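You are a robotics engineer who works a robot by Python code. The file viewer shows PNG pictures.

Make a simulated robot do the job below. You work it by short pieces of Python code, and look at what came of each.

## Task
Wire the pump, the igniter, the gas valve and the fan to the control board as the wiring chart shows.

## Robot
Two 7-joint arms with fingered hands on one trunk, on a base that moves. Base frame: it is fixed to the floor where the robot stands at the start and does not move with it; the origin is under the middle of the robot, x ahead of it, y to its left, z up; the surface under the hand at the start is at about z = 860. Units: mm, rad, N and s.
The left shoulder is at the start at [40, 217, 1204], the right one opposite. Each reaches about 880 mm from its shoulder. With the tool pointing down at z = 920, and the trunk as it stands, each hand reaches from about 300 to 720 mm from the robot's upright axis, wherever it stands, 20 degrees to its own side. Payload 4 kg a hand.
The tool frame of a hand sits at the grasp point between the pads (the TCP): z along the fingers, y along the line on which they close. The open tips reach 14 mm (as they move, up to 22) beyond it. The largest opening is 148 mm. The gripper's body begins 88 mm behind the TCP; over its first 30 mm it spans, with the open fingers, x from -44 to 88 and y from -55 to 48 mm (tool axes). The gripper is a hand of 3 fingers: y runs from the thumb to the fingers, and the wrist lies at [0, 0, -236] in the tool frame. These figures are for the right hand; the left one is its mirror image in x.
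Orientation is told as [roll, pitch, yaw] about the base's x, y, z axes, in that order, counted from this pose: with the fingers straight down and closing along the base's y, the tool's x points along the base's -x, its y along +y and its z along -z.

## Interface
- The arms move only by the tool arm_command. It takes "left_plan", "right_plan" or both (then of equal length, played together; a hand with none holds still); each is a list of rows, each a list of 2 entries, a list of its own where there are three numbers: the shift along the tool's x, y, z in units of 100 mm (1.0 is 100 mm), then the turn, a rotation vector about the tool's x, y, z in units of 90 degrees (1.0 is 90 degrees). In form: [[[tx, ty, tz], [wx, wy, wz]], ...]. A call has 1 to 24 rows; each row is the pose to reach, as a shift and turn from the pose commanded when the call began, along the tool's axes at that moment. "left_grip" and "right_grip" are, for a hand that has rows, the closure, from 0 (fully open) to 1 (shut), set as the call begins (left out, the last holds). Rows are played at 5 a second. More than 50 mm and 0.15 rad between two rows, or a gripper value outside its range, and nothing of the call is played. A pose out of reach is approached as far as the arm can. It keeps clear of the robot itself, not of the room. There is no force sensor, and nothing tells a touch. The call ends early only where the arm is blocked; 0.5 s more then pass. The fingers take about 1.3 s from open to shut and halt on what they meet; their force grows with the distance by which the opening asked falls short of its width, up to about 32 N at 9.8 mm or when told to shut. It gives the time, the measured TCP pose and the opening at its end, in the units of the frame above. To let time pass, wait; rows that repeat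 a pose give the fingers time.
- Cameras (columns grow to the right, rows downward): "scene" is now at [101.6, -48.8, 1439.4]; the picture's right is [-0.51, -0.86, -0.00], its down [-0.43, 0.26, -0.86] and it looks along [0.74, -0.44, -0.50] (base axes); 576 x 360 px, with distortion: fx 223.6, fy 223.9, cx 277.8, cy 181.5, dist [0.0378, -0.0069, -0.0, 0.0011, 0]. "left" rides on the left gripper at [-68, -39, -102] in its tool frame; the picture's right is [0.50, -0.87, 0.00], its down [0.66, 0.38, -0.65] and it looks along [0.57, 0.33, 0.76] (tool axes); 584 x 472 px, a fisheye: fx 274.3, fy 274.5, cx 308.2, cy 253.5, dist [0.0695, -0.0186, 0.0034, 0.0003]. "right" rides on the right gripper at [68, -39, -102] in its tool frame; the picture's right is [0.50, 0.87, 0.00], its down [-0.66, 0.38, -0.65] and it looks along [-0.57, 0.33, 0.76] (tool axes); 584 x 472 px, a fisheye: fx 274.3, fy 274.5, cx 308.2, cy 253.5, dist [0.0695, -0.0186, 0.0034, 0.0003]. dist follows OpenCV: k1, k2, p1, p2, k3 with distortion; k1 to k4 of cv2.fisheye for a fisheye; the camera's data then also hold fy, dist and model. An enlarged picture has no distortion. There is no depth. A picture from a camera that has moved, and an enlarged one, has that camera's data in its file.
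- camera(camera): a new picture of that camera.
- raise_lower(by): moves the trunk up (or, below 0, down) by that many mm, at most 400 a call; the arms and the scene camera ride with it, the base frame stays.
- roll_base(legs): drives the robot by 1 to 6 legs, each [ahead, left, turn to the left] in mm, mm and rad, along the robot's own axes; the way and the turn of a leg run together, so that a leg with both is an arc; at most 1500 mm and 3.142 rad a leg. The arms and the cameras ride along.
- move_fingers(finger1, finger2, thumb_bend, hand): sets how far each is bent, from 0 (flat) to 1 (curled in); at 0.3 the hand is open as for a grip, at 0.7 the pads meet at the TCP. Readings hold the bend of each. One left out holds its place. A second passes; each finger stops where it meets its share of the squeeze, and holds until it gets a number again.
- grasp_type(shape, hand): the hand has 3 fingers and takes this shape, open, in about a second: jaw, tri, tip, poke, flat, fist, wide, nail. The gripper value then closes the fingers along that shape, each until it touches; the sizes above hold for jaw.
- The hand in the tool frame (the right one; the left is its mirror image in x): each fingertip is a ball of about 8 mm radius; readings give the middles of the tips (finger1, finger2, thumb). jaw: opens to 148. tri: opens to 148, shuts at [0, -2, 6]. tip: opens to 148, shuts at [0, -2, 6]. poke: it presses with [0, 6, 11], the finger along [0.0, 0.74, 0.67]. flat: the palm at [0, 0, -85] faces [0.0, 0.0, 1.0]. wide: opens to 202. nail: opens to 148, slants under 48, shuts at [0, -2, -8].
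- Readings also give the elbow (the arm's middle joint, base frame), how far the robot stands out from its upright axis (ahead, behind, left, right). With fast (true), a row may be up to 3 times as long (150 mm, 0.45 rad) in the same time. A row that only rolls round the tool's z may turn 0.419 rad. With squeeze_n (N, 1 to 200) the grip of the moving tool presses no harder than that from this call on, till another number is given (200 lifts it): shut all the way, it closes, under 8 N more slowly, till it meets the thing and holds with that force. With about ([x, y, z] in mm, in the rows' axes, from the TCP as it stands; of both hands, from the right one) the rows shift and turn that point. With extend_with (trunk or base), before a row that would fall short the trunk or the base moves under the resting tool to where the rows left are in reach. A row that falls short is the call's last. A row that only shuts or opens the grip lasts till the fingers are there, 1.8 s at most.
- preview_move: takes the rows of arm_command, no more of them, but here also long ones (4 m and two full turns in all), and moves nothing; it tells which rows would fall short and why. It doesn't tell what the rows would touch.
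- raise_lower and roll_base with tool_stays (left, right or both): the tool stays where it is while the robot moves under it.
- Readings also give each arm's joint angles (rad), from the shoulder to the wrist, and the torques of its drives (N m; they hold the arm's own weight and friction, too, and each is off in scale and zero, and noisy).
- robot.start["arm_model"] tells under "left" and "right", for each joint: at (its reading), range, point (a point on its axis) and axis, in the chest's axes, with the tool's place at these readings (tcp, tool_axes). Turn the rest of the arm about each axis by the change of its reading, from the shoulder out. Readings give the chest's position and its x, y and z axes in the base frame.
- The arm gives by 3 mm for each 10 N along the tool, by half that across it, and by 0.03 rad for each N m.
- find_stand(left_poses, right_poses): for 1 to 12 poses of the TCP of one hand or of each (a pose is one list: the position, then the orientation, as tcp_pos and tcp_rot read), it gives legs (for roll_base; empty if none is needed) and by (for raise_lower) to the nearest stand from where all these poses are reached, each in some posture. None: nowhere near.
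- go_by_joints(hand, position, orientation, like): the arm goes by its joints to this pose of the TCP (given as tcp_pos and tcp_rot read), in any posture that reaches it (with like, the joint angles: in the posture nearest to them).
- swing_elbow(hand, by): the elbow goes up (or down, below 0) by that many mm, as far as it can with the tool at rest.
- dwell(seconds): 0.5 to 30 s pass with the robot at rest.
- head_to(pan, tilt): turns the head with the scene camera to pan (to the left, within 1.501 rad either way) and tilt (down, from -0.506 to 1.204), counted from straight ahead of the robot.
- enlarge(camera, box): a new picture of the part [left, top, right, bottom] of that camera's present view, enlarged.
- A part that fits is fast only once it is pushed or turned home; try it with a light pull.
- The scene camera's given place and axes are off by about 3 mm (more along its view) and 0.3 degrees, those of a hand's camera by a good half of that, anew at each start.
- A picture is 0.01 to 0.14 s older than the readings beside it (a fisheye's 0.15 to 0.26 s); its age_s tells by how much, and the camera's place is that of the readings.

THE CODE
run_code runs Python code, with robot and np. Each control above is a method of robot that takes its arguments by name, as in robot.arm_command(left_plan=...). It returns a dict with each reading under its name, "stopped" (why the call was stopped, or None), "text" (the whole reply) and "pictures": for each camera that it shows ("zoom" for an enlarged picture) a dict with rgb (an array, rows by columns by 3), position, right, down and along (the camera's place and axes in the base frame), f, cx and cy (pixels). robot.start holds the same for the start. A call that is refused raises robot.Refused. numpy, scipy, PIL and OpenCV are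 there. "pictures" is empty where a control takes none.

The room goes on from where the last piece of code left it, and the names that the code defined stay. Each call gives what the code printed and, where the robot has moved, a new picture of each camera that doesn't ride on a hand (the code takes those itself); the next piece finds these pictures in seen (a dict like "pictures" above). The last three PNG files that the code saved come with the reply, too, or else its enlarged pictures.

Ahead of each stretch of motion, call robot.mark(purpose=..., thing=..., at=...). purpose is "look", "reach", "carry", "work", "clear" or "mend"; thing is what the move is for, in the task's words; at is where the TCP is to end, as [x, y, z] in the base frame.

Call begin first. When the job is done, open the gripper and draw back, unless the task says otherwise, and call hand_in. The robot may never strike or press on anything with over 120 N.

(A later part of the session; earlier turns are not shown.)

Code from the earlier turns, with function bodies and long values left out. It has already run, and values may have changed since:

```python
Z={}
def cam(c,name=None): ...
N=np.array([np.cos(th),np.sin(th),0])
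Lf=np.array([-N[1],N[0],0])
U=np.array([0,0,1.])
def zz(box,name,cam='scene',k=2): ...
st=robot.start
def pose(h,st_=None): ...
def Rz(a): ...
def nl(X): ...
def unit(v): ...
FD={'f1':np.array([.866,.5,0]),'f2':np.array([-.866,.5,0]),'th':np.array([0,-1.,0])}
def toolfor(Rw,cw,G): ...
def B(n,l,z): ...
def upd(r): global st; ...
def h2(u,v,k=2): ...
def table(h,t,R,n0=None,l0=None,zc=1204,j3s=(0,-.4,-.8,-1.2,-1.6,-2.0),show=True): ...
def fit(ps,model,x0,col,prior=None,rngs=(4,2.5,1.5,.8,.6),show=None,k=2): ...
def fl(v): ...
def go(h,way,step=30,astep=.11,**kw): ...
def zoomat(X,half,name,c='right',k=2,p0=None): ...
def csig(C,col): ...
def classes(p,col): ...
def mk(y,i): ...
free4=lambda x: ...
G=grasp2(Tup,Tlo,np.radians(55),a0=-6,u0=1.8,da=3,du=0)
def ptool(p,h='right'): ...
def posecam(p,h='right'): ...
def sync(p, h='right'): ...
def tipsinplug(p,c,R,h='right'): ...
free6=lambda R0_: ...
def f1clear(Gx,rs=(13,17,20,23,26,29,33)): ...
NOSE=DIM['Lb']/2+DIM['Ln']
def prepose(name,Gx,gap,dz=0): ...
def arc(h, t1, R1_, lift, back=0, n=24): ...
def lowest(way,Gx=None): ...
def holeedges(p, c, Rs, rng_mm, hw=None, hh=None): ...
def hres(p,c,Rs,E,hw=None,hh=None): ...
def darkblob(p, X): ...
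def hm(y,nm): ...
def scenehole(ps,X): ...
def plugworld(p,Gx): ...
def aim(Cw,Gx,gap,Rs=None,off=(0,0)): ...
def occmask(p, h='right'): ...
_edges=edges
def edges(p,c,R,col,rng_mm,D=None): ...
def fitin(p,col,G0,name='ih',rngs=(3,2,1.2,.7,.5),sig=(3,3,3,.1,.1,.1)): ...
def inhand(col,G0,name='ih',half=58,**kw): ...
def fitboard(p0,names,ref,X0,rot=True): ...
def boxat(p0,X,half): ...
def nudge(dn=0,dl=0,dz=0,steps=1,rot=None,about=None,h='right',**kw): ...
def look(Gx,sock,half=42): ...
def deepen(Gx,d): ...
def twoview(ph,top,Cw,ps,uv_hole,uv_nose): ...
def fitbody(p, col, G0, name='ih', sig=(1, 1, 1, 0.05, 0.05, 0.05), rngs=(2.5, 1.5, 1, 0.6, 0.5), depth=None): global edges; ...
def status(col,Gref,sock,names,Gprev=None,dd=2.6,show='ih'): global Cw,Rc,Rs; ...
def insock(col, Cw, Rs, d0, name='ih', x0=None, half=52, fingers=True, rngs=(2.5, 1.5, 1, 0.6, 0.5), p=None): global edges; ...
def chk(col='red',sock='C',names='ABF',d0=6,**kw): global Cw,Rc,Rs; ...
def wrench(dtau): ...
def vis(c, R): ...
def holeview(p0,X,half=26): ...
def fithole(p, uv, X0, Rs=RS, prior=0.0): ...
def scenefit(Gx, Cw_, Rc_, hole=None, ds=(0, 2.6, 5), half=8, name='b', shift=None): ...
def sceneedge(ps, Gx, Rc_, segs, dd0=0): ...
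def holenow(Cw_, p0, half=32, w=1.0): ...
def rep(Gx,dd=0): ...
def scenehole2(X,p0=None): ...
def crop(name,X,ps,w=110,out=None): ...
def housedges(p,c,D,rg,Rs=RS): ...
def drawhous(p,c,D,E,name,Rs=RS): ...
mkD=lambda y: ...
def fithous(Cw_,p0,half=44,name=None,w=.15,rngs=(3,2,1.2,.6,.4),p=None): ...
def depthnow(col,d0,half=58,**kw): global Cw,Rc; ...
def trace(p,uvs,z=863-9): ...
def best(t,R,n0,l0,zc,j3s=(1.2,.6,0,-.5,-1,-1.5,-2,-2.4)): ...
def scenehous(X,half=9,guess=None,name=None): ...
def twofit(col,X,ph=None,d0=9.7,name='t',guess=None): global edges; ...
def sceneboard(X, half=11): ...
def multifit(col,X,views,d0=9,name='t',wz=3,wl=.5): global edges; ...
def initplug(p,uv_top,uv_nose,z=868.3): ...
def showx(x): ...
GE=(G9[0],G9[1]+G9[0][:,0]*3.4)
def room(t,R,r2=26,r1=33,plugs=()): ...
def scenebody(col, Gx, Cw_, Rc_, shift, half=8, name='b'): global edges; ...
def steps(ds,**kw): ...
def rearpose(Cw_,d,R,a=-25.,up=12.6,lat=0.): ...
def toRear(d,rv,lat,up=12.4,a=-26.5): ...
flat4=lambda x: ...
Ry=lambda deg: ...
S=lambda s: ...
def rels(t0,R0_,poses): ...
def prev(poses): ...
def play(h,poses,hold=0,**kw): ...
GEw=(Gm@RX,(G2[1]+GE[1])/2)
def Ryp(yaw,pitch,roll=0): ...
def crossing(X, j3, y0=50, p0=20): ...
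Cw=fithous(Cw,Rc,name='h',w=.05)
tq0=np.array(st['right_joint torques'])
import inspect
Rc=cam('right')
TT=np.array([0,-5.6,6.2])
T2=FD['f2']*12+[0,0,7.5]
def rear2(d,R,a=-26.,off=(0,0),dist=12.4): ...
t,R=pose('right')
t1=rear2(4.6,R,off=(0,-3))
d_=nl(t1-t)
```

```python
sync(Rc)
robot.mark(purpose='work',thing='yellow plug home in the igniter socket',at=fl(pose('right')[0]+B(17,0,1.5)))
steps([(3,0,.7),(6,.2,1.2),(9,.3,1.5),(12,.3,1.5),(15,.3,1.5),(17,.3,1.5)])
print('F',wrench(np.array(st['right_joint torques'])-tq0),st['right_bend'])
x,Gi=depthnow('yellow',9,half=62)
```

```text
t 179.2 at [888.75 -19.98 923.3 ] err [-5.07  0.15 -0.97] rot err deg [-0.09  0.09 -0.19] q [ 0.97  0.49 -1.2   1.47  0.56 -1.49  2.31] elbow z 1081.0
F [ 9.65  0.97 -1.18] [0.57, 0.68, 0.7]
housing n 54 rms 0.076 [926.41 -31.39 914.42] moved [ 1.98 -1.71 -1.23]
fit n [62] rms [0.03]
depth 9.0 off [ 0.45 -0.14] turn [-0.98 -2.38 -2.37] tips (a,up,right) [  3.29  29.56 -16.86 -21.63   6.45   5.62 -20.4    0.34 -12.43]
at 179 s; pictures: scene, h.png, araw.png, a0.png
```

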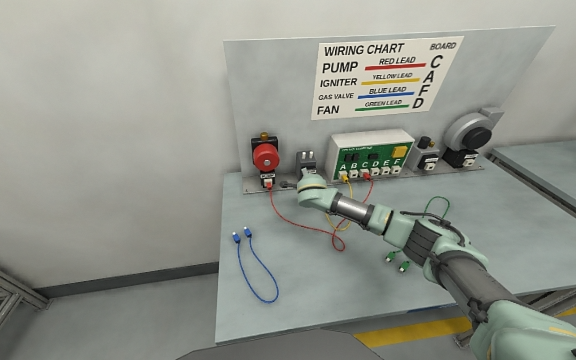

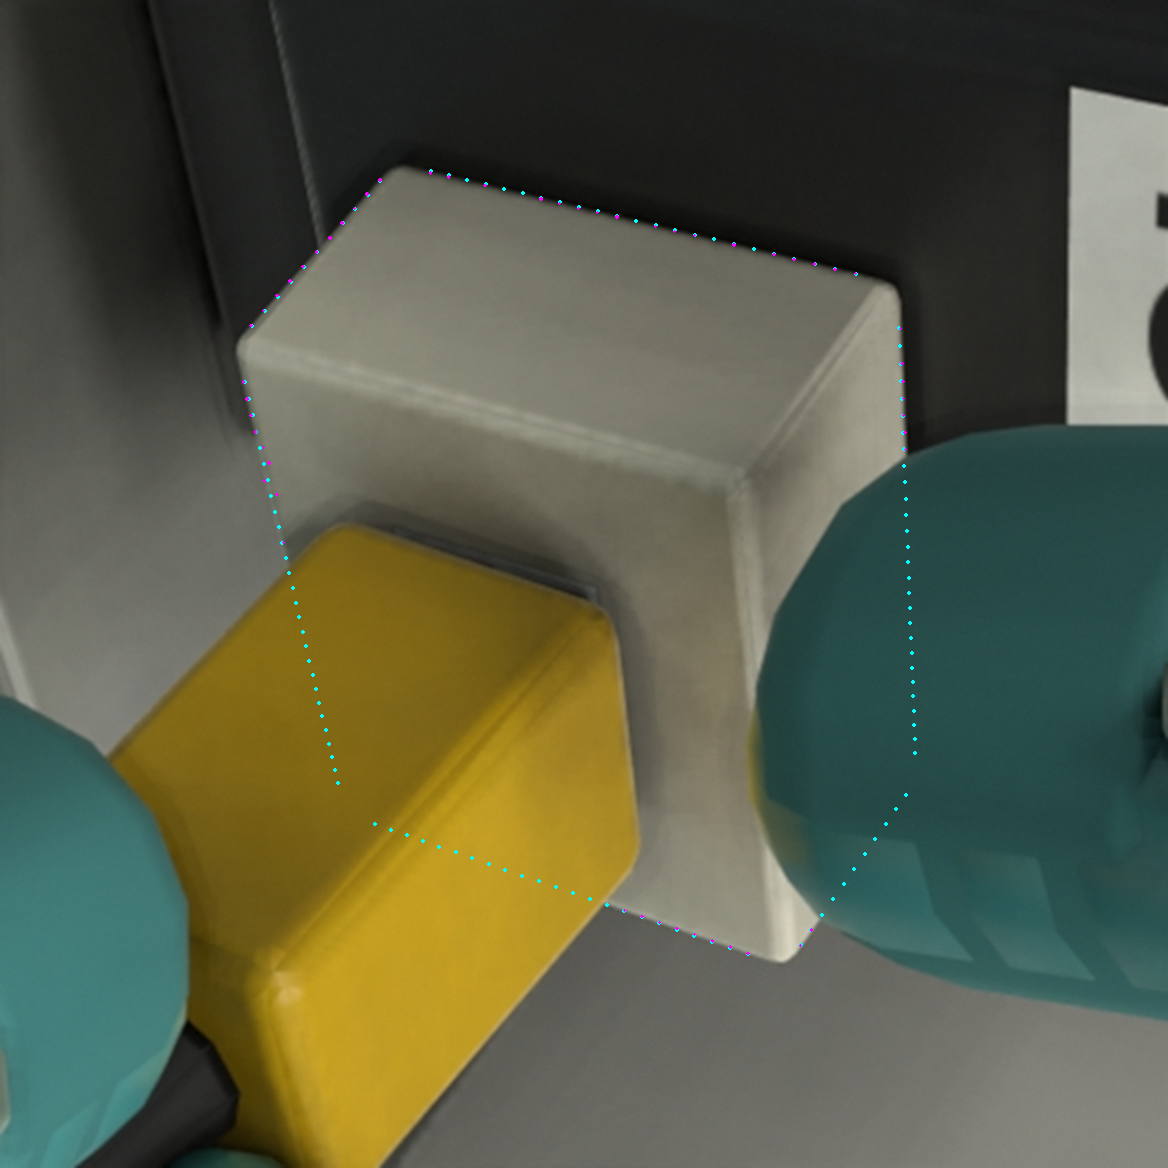

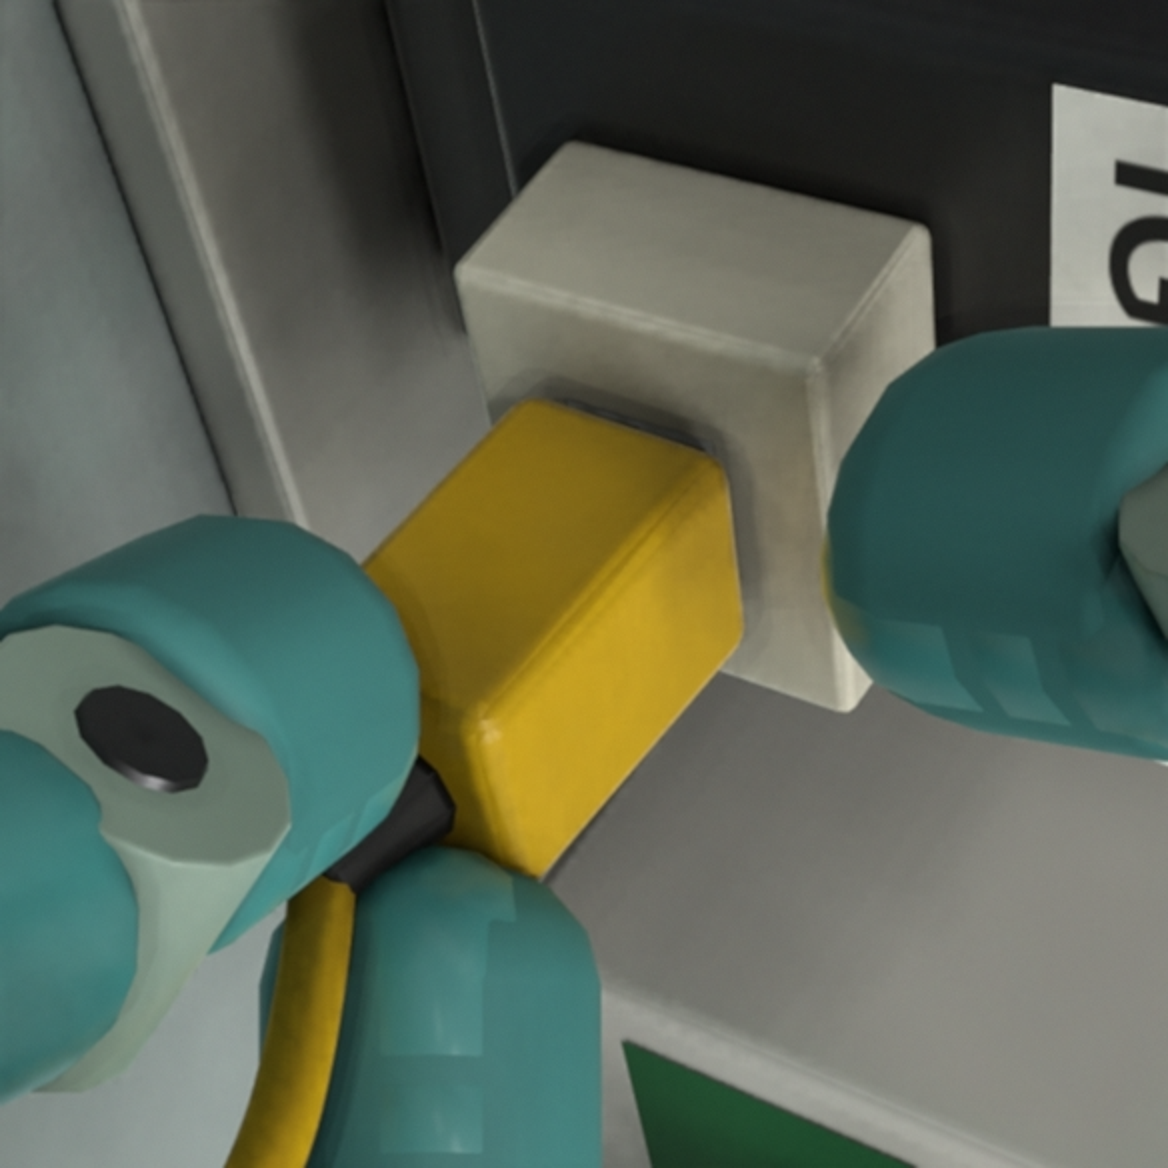

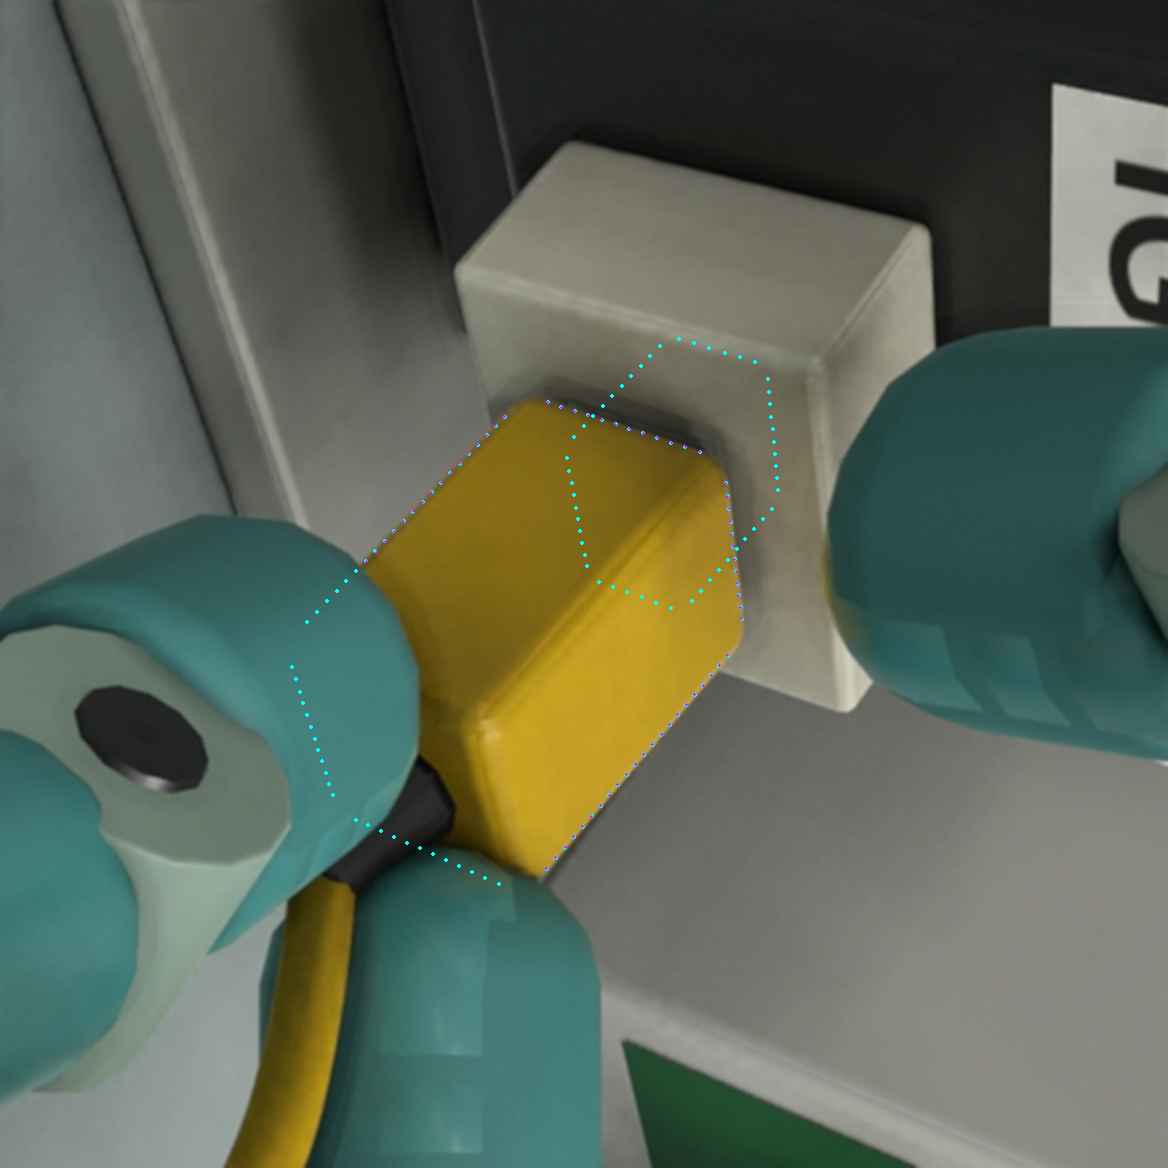

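```python
steps([(2,0,.2),(4,0,.4)])
print('F',wrench(np.array(st['right_joint torques'])-tq0),st['right_bend'])
x,Gi=depthnow('yellow',9.6,half=62)
```

```text
t 180.1 at [890.48 -19.79 924.1 ] err [-2.26  0.19  0.4 ] rot err deg [0.11 0.21 0.1 ] q [ 0.97  0.49 -1.2   1.45  0.57 -1.48  2.3 ] elbow z 1078.6
F [15.25  0.79 -1.37] [0.57, 0.67, 0.7]
housing n 55 rms 0.095 [924.56 -30.89 913.65] moved [-1.85  0.51 -0.76]
fit n [60] rms [0.03]
depth 10.1 off [ 0.33 -0.04] turn [-1.58 -0.46 -0.84] tips (a,up,right) [  3.81  30.33 -16.67 -21.12   6.99   4.99 -19.15   0.4  -13.17]
at 180 s; pictures: scene, h.png, araw.png, a0.png
```

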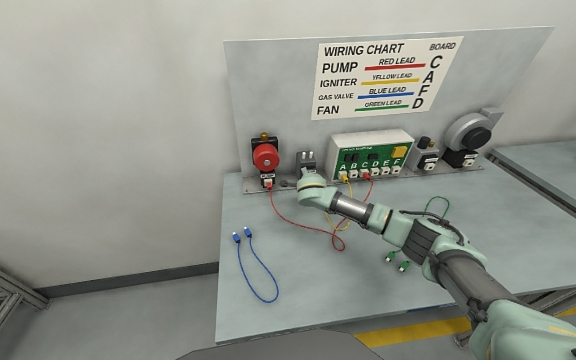

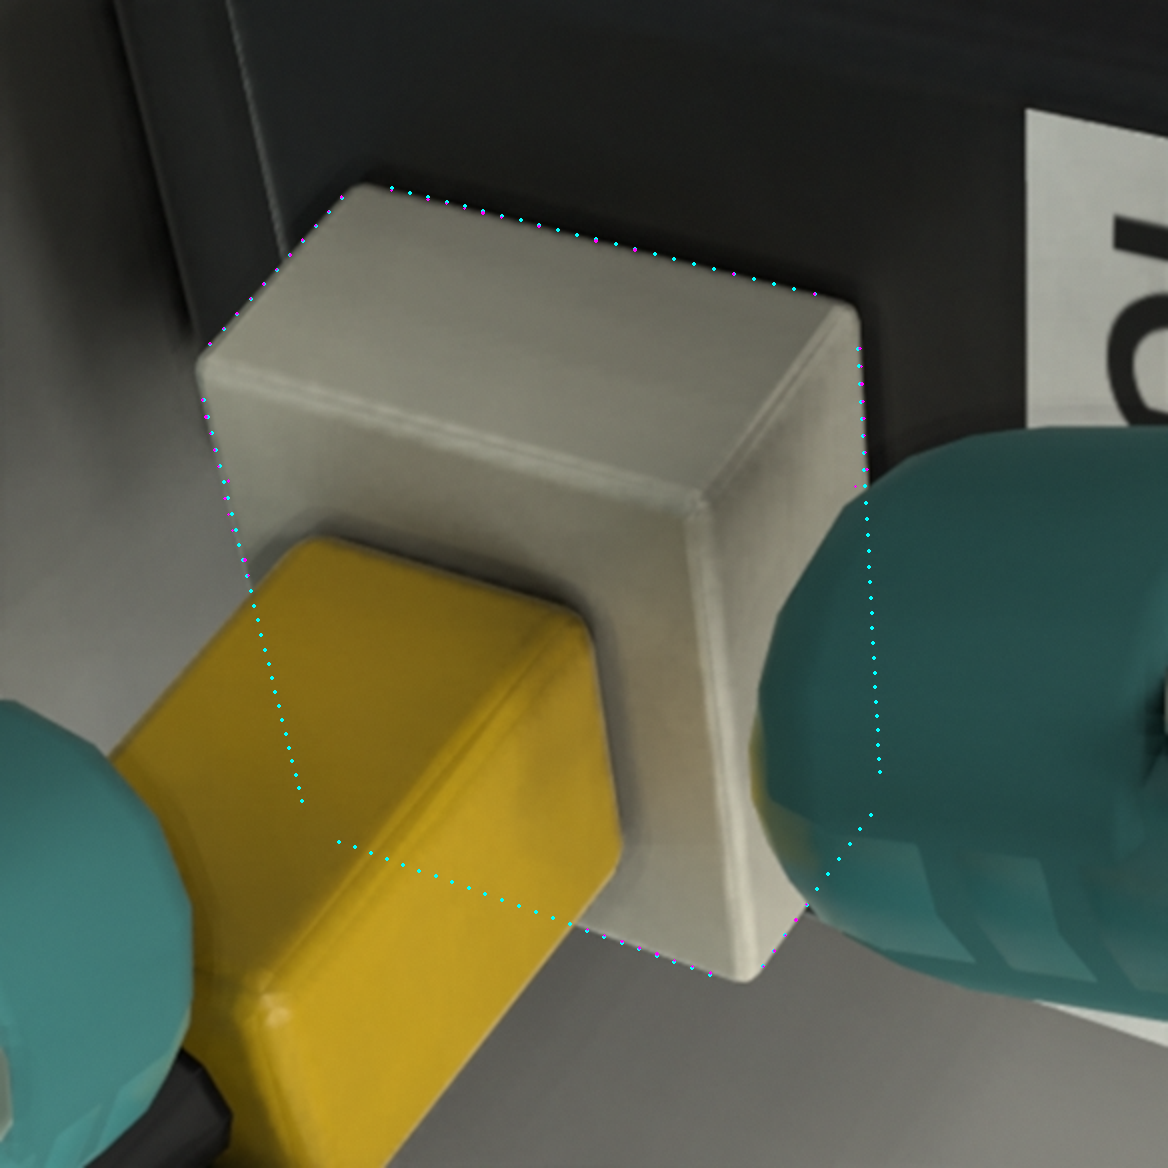

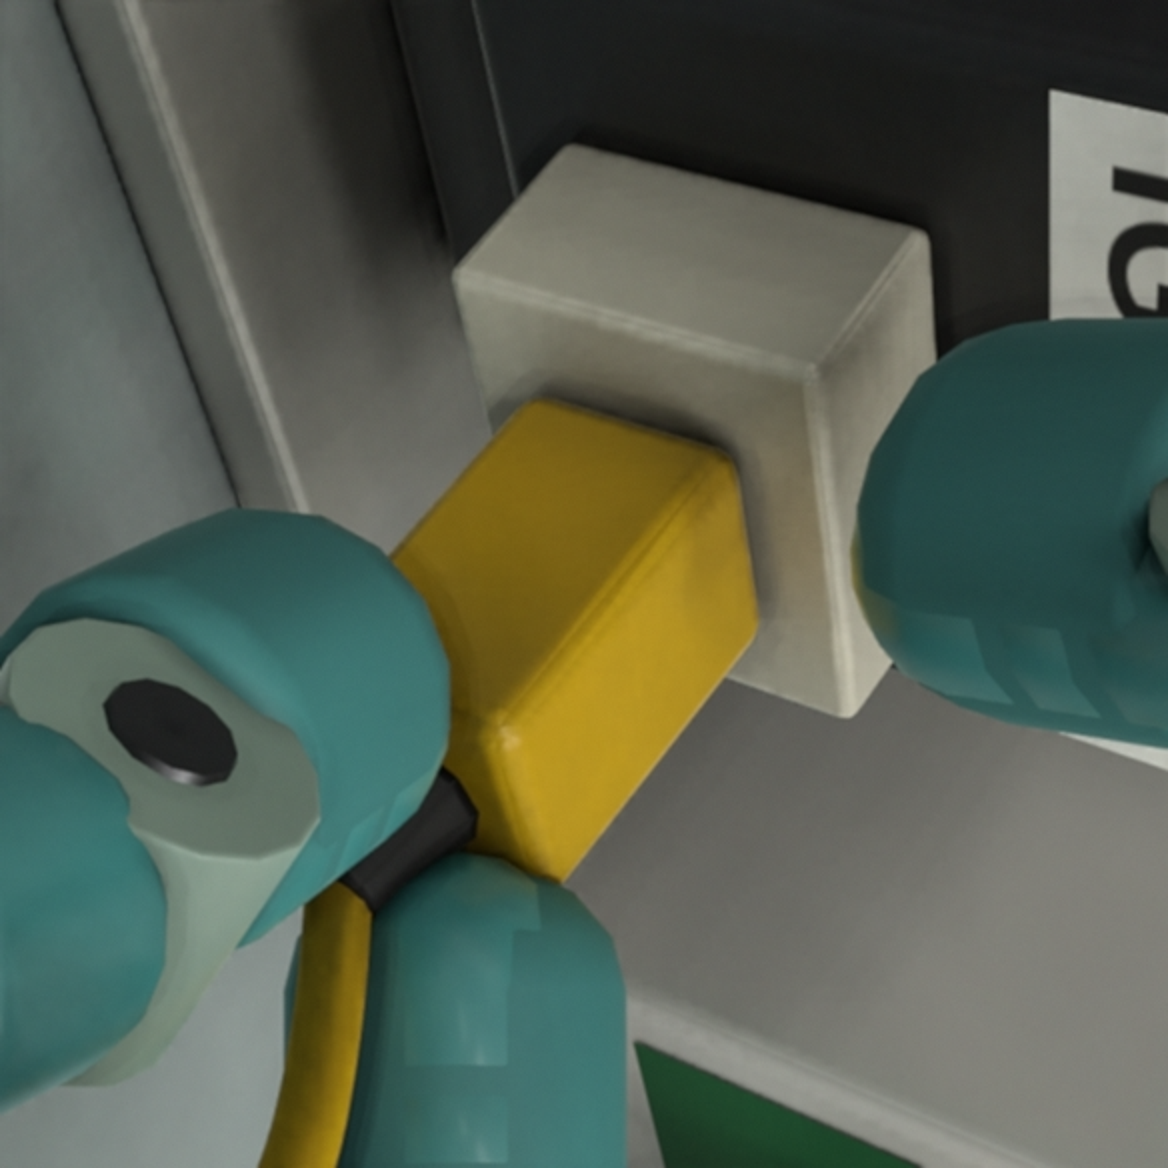

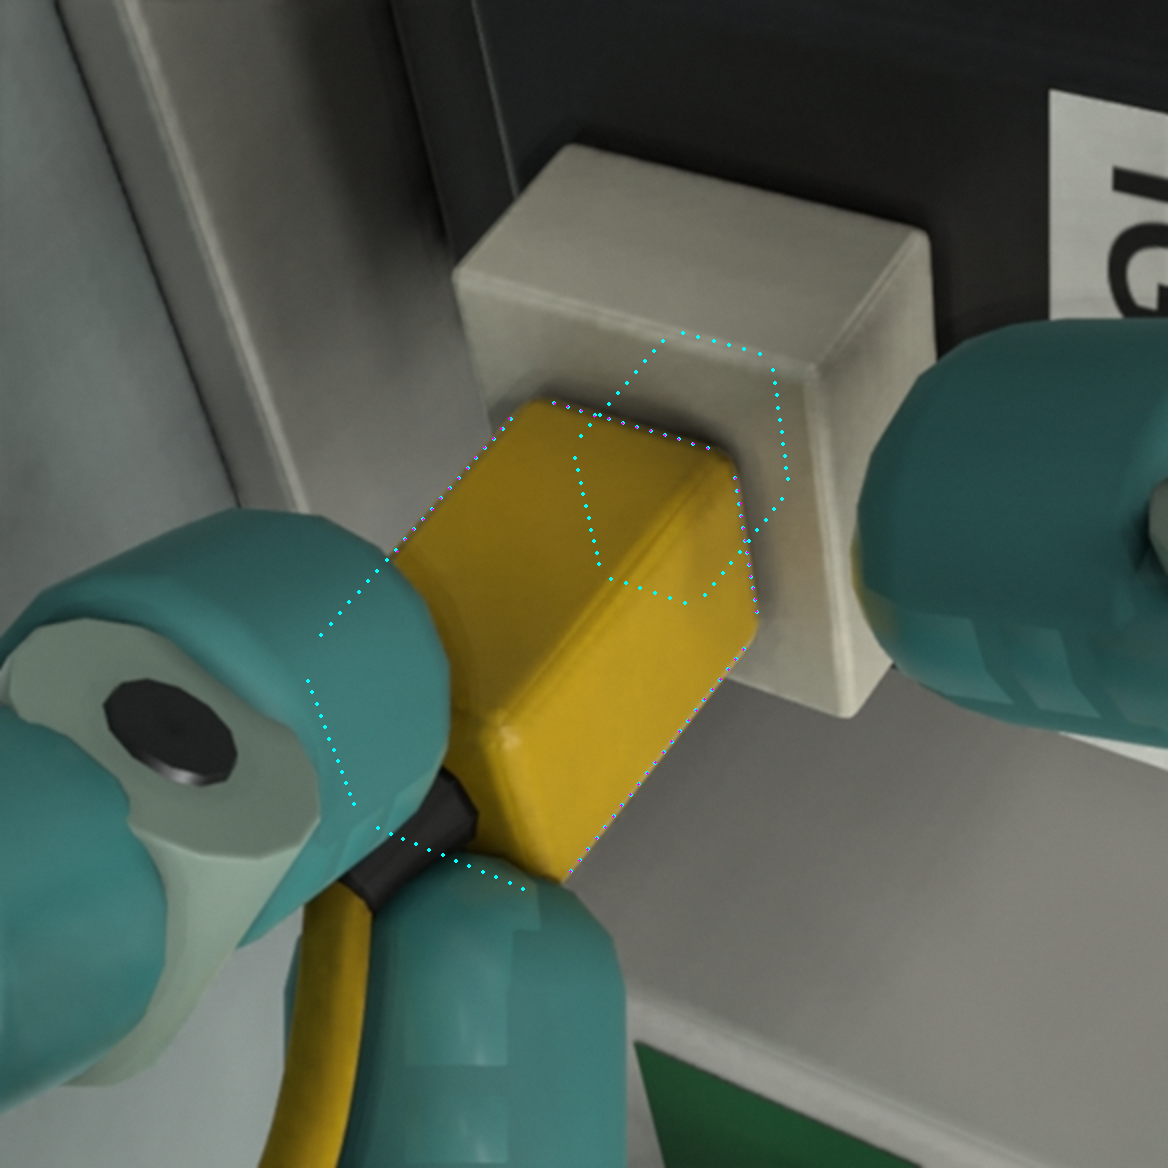

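```python
steps([(-4,0,0),(-8,0,0),(-11,0,0),(-14,0,0)])
print('F',wrench(np.array(st['right_joint torques'])-tq0),st['right_bend'])
x,Gi=depthnow('yellow',9.8,half=62)
```

```text
t 181.6 at [885.9  -21.83 923.8 ] err [ 9.42 -2.05 -0.3 ] rot err deg [ 0.01 -0.48  0.16] q [ 0.95  0.51 -1.19  1.5   0.56 -1.5   2.32] elbow z 1074.4
F [-2.51  0.19 -1.86] [0.57, 0.69, 0.7]
housing n 56 rms 0.082 [925.28 -30.76 913.94] moved [0.72 0.13 0.29]
fit n [69] rms [0.03]
depth 10.2 off [ 0.21 -0.12] turn [-1.41 -0.38 -0.53] tips (a,up,right) [ -0.99  30.05 -16.53 -25.19   7.02   3.87 -22.49  -0.46 -12.89]
at 182 s; pictures: scene, h.png, araw.png, a0.png
```

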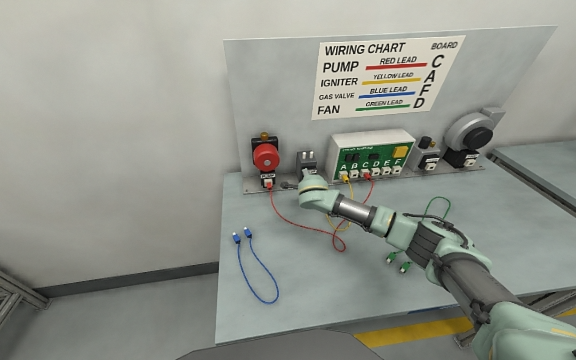

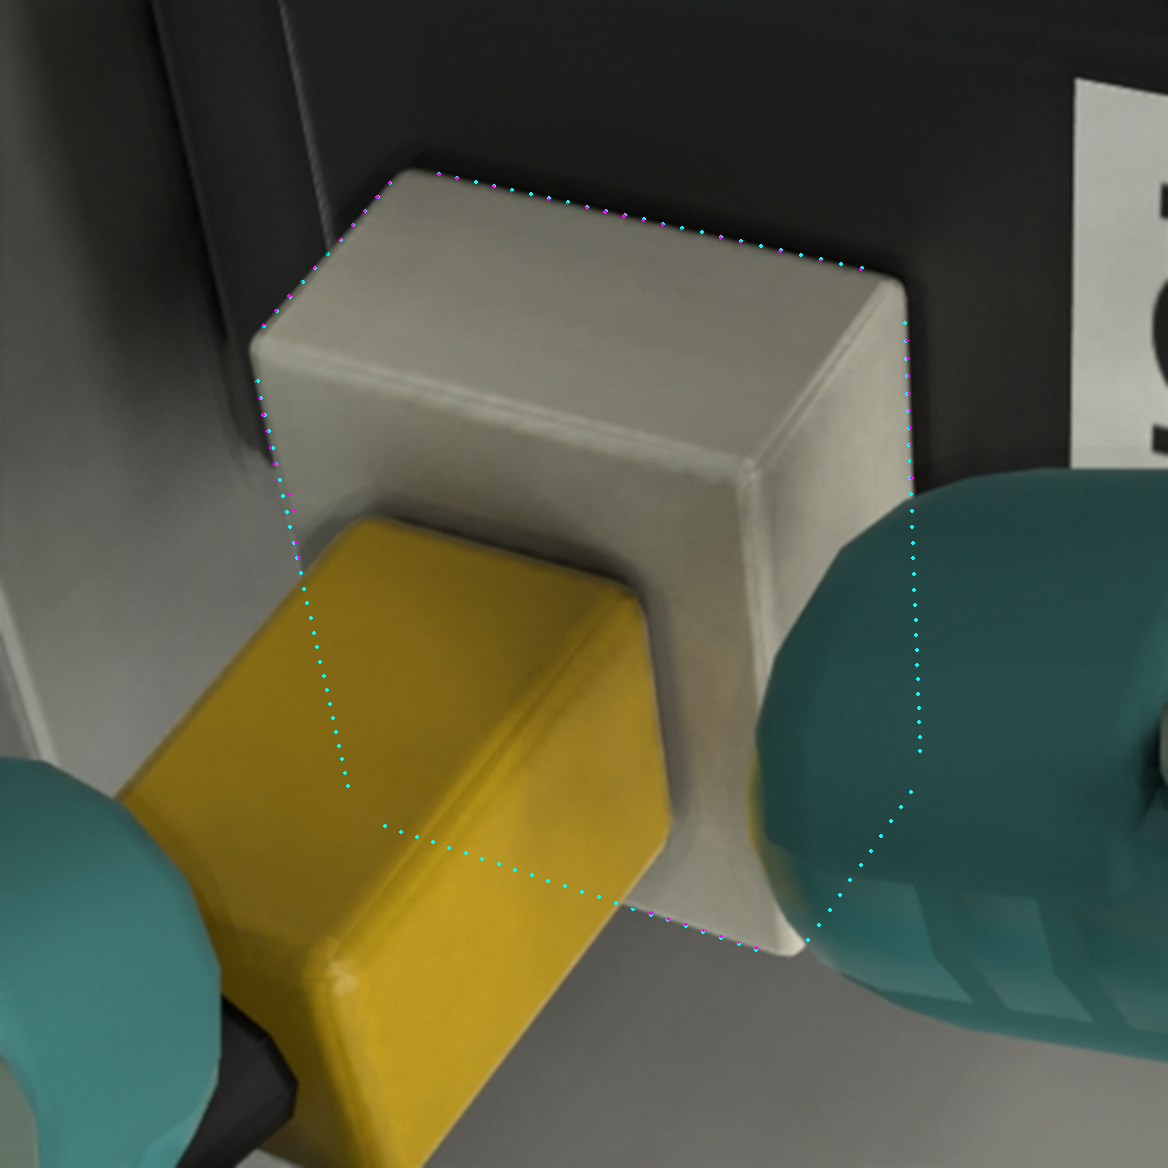

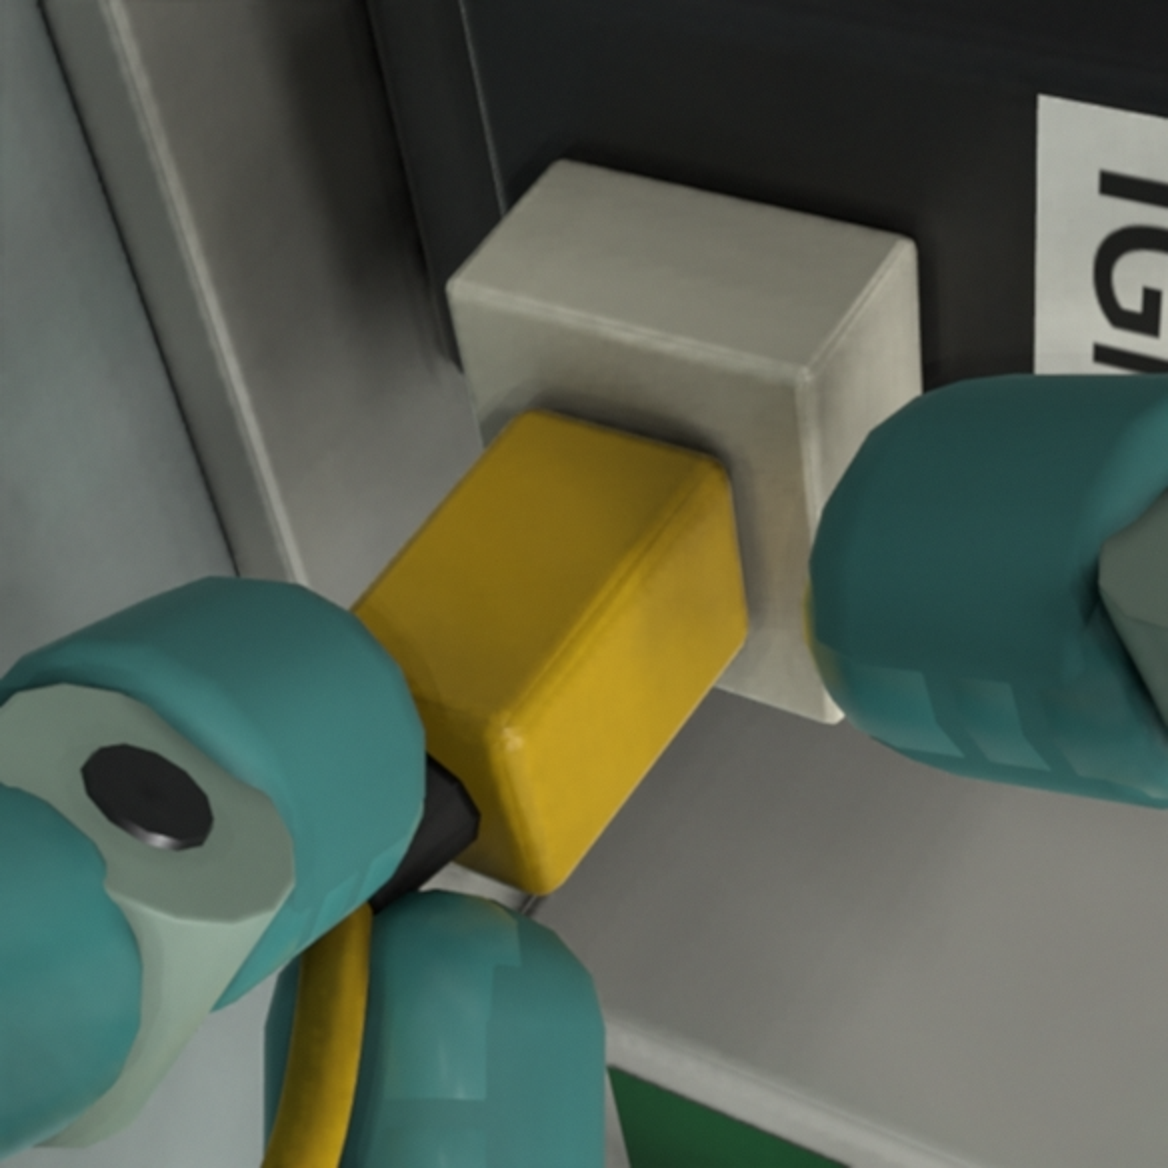

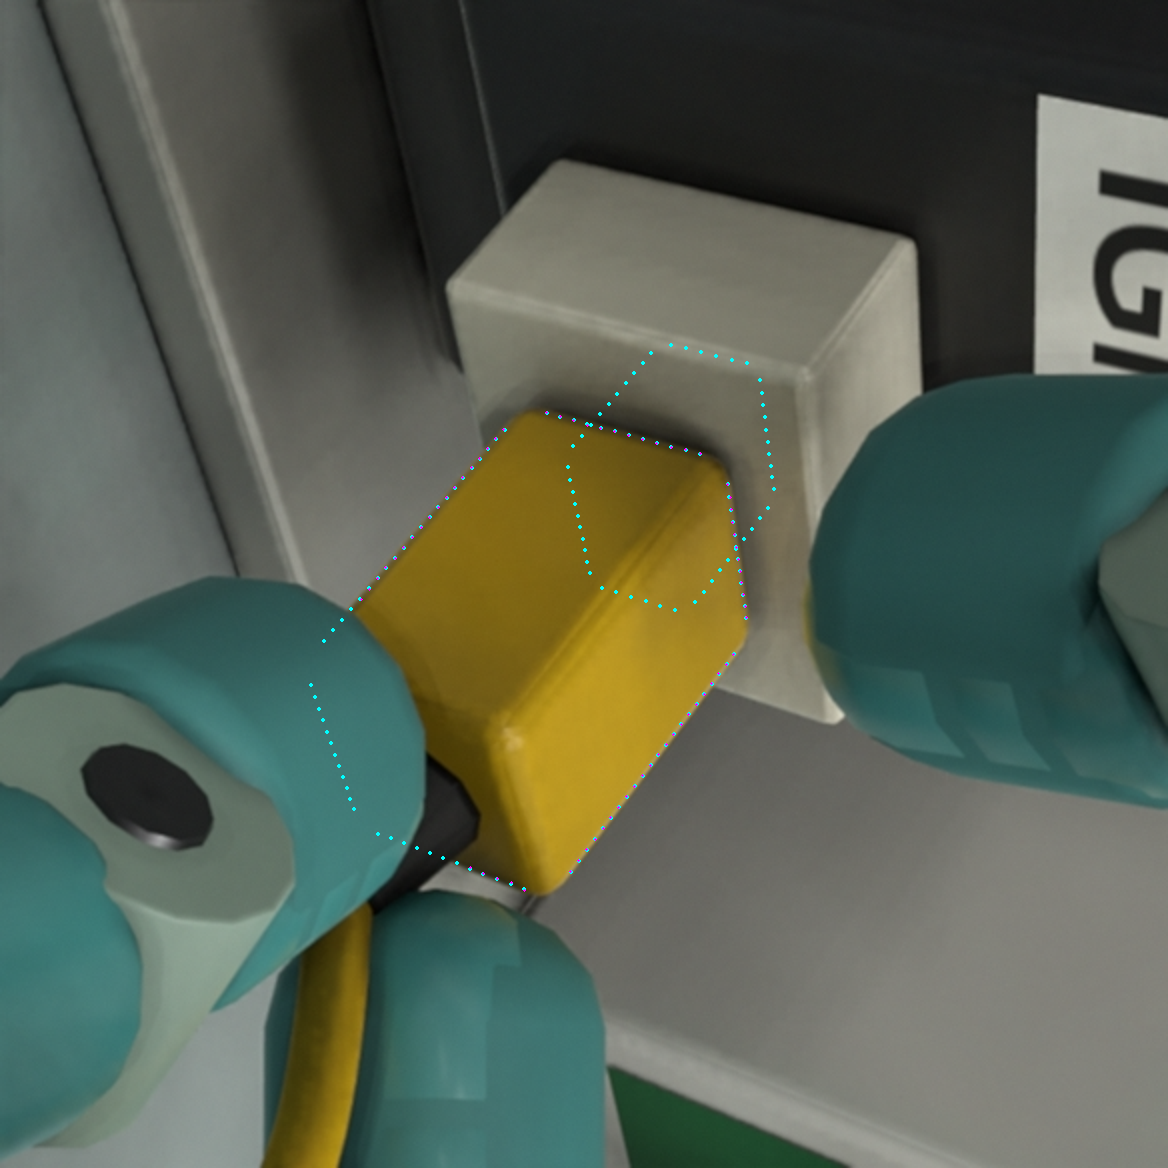

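```python
ps=cam('scene')
pb=zz([222,218,266,252],'b','scene')
pa=zz([200,140,500,320],'a','scene')
print(pb['rgb'].shape,pa['rgb'].shape)
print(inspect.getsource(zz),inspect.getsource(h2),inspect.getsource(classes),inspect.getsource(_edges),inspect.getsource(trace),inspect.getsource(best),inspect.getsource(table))
print('G',G,'\nGE',GE,'\nGEw',GEw)
```

```text
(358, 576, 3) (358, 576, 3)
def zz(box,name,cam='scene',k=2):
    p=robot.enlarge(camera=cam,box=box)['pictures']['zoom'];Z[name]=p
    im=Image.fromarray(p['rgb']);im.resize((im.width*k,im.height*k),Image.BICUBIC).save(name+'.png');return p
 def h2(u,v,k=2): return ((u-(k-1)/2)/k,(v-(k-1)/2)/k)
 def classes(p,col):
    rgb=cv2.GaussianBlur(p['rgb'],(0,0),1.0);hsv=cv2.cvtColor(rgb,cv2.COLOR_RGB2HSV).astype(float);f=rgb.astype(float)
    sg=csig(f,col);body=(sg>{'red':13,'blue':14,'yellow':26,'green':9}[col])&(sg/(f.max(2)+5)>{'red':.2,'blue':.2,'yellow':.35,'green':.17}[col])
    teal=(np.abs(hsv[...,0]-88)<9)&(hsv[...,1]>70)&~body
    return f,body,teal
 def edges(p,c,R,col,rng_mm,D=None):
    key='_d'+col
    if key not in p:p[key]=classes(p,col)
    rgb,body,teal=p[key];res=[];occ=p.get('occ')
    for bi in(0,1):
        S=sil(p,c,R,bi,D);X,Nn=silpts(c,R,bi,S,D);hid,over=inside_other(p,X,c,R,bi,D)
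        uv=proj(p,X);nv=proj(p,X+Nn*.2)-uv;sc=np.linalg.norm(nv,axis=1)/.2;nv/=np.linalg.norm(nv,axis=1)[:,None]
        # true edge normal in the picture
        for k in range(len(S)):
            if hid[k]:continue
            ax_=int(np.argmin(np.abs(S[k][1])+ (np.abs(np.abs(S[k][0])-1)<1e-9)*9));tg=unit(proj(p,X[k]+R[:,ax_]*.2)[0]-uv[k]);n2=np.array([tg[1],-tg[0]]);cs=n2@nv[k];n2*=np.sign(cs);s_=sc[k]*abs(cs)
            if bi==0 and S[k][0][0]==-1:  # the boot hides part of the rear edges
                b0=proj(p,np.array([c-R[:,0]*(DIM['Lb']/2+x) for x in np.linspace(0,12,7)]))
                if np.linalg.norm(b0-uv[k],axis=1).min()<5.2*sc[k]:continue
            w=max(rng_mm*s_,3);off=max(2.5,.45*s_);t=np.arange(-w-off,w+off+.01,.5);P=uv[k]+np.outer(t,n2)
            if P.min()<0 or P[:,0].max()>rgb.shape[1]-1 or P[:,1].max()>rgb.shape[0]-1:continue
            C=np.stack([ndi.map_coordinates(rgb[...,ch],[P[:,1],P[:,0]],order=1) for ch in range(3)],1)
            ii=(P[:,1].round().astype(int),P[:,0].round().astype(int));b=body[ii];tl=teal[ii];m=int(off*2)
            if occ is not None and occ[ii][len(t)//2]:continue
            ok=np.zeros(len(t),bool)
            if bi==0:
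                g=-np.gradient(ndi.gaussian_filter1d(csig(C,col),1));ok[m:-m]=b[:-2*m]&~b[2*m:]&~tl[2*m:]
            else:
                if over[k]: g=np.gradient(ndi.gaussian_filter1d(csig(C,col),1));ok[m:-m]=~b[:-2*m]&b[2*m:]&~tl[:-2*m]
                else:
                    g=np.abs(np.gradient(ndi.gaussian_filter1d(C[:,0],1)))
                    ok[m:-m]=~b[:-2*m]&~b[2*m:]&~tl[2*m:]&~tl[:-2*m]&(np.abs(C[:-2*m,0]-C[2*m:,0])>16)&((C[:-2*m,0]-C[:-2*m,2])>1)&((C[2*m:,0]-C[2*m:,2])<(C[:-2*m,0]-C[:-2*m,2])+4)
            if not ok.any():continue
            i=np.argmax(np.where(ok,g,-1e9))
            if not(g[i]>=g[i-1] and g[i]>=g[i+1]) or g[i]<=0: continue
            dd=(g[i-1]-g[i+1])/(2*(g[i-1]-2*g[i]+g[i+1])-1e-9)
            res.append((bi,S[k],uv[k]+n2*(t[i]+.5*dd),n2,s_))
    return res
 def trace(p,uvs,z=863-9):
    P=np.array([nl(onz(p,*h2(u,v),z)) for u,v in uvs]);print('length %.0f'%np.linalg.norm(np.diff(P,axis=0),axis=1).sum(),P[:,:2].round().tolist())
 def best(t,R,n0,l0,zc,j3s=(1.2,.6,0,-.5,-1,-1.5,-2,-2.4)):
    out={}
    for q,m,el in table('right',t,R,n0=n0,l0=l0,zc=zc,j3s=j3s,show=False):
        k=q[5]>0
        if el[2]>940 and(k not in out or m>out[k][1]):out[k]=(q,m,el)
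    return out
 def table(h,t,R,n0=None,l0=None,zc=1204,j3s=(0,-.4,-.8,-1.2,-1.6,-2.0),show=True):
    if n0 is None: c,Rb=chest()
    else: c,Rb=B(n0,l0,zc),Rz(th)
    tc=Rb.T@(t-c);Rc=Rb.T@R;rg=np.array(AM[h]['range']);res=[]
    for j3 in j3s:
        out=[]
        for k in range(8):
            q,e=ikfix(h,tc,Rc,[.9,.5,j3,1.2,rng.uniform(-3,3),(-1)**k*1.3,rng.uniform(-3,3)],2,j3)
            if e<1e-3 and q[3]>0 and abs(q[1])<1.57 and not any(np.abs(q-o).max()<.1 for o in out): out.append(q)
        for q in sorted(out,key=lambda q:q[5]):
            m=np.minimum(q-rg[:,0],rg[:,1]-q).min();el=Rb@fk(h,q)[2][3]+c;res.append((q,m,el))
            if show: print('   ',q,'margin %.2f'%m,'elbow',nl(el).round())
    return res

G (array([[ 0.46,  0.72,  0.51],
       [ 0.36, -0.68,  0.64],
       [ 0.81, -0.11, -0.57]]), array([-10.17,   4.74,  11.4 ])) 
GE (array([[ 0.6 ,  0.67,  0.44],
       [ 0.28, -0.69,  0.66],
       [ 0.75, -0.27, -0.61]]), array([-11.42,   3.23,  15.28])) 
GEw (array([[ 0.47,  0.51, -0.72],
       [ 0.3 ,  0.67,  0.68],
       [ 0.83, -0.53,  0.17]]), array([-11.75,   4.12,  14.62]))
at 182 s; pictures: scene.png, b.png, a.png
```

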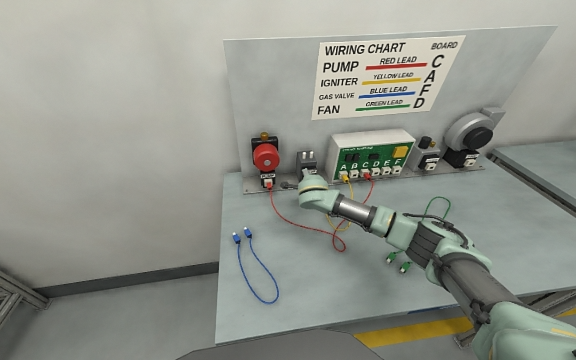

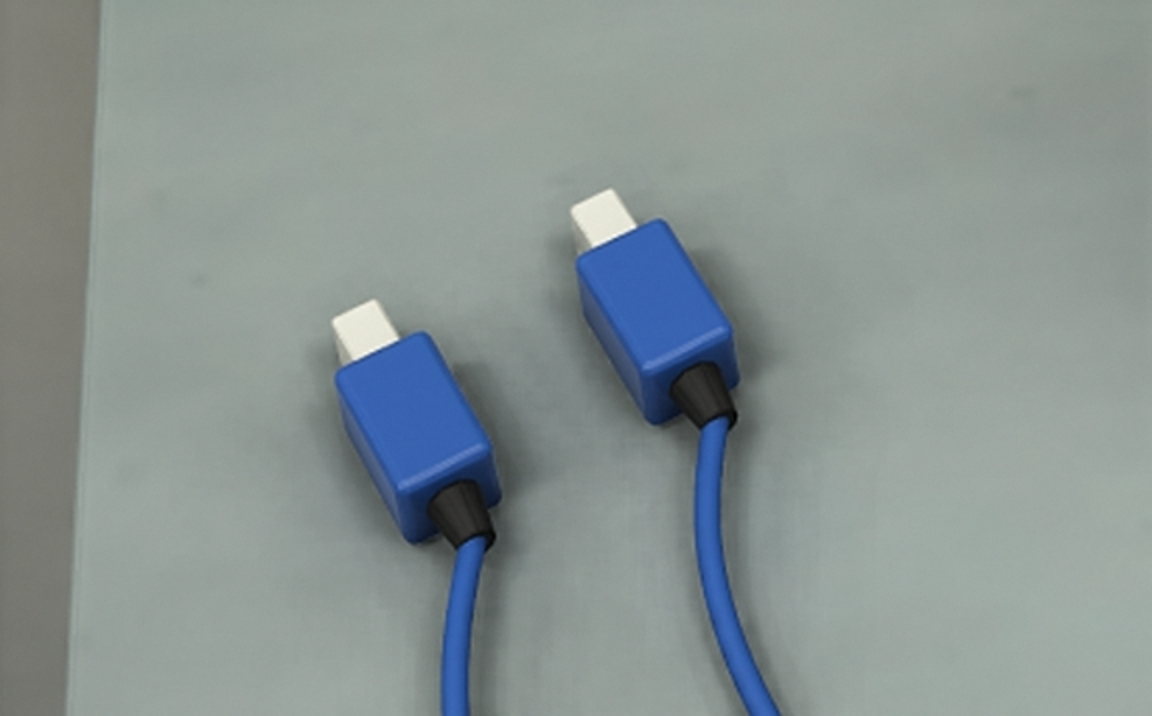

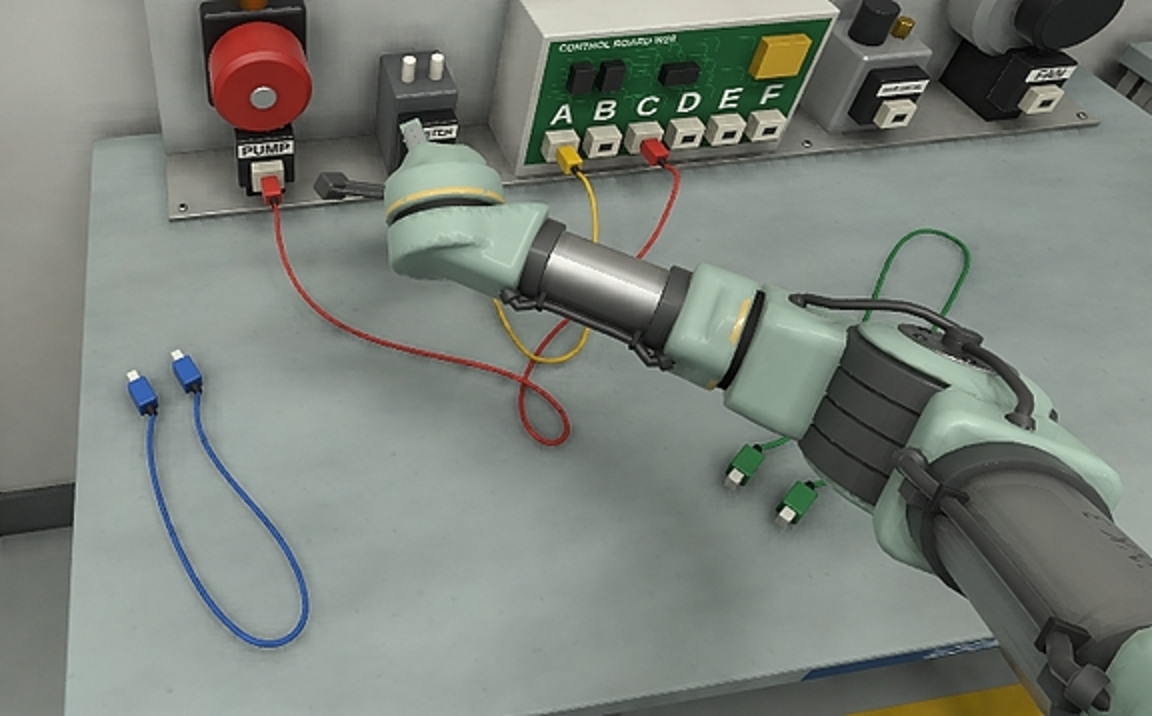

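```python
pb=Z['b']
res=[]
for nm,(ut,un) in {'b1':((413,403),(361,325)),'b2':((654,290),(600,213))}.items():
    x0=initplug(pb,ut,un,z=867.4)
    xx=fit([pb],free4,x0,'blue',prior=lambda y:[(y[2]-867.4)*2],show=nm);showx(xx);res.append(xx)
xb1,xb2=res
trace(Z['a'],[(152,412),(150,450),(160,500),(185,565),(215,615),(250,642),(280,642),(302,622),(305,585),(285,540),(245,490),(210,450),(197,415),(196,392)],z=862)
cw=xb1[:3]+B(5,7,1.3);Rw=Rz(xb1[3]);tp,Rp=toolfor(Rw,cw+Rw[:,1]*3,G)
print(nl(tp));table('right',tp,Rp)
for up,bk,lf in[(40,45,0),(45,45,10),(45,55,0),(50,40,-10)]:
    tv=tp+U*up-Rw[:,0]*bk+Rw[:,1]*lf
    print(up,bk,lf,[vis(Rp.T@(c_-tv),Rp.T@Rw) for c_ in(cw,xb2[:3]+B(5,7,1.3))])
```

```text
fit n [103] rms [0.17]
[721.85 259.01 867.41] yaw 23.1
fit n [103] rms [0.15]
[737.46 222.36 867.41] yaw 23.1
length 449 [[709.0, 253.0], [675.0, 255.0], [632.0, 248.0], [581.0, 232.0], [544.0, 213.0], [524.0, 192.0], [521.0, 172.0], [531.0, 156.0], [555.0, 151.0], [589.0, 160.0], [631.0, 185.0], [668.0, 209.0], [701.0, 217.0], [723.0, 217.0]]
[715.25 277.19 877.46]
    [-0.02 -0.78  0.    1.78 -0.07 -0.97  0.37] margin -0.38 elbow [251. 244. 998.]
    [-0.02 -0.78  0.    1.78  2.55  0.97  3.  ] margin -0.38 elbow [251. 244. 998.]
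    [ 0.08 -0.39 -0.4   1.78 -0.06 -1.2   1.05] margin 0.02 elbow [279. 135. 927.]
    [ 0.08 -0.39 -0.4   1.78  2.42  1.2  -2.75] margin 0.02 elbow [279. 135. 927.]
    [ 0.31 -0.05 -0.8   1.78  0.09 -1.43  1.67] margin 0.35 elbow [357.  27. 918.]
    [ 0.31 -0.05 -0.8   1.78  2.41  1.43 -2.29] margin 0.35 elbow [357.  27. 918.]
    [ 0.6   0.14 -1.2   1.78  0.28 -1.58  2.18] margin 0.54 elbow [443. -35. 963.]
    [ 0.6   0.14 -1.2   1.78  2.48  1.58 -1.89] margin 0.38 elbow [443. -35. 963.]
    [ 0.92  0.19 -1.6   1.78  0.45 -1.64  2.62] margin 0.39 elbow [ 515.  -52. 1035.]
    [ 0.92  0.19 -1.6   1.78  2.61  1.64 -1.51] margin 0.25 elbow [ 515.  -52. 1035.]
    [ 1.23  0.12 -2.    1.78  0.6  -1.62  3.02] margin -0.02 elbow [ 567.  -28. 1122.]
    [ 1.23  0.12 -2.    1.78  2.77  1.62 -1.09] margin 0.09 elbow [ 567.  -28. 1122.]
40 45 0 [(np.float64(0.9375), array([300., 182.])), (np.float64(0.5625), array([313., 223.]))]
45 45 10 [(np.float64(0.875), array([298., 192.])), (np.float64(0.4375), array([310., 230.]))]
45 55 0 [(np.float64(1.0), array([302., 174.])), (np.float64(0.625), array([314., 214.]))]
50 40 -10 [(np.float64(1.0), array([281., 172.])), (np.float64(0.3125), array([296., 215.]))]
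at 182 s; pictures: b10.png, b20.png
```

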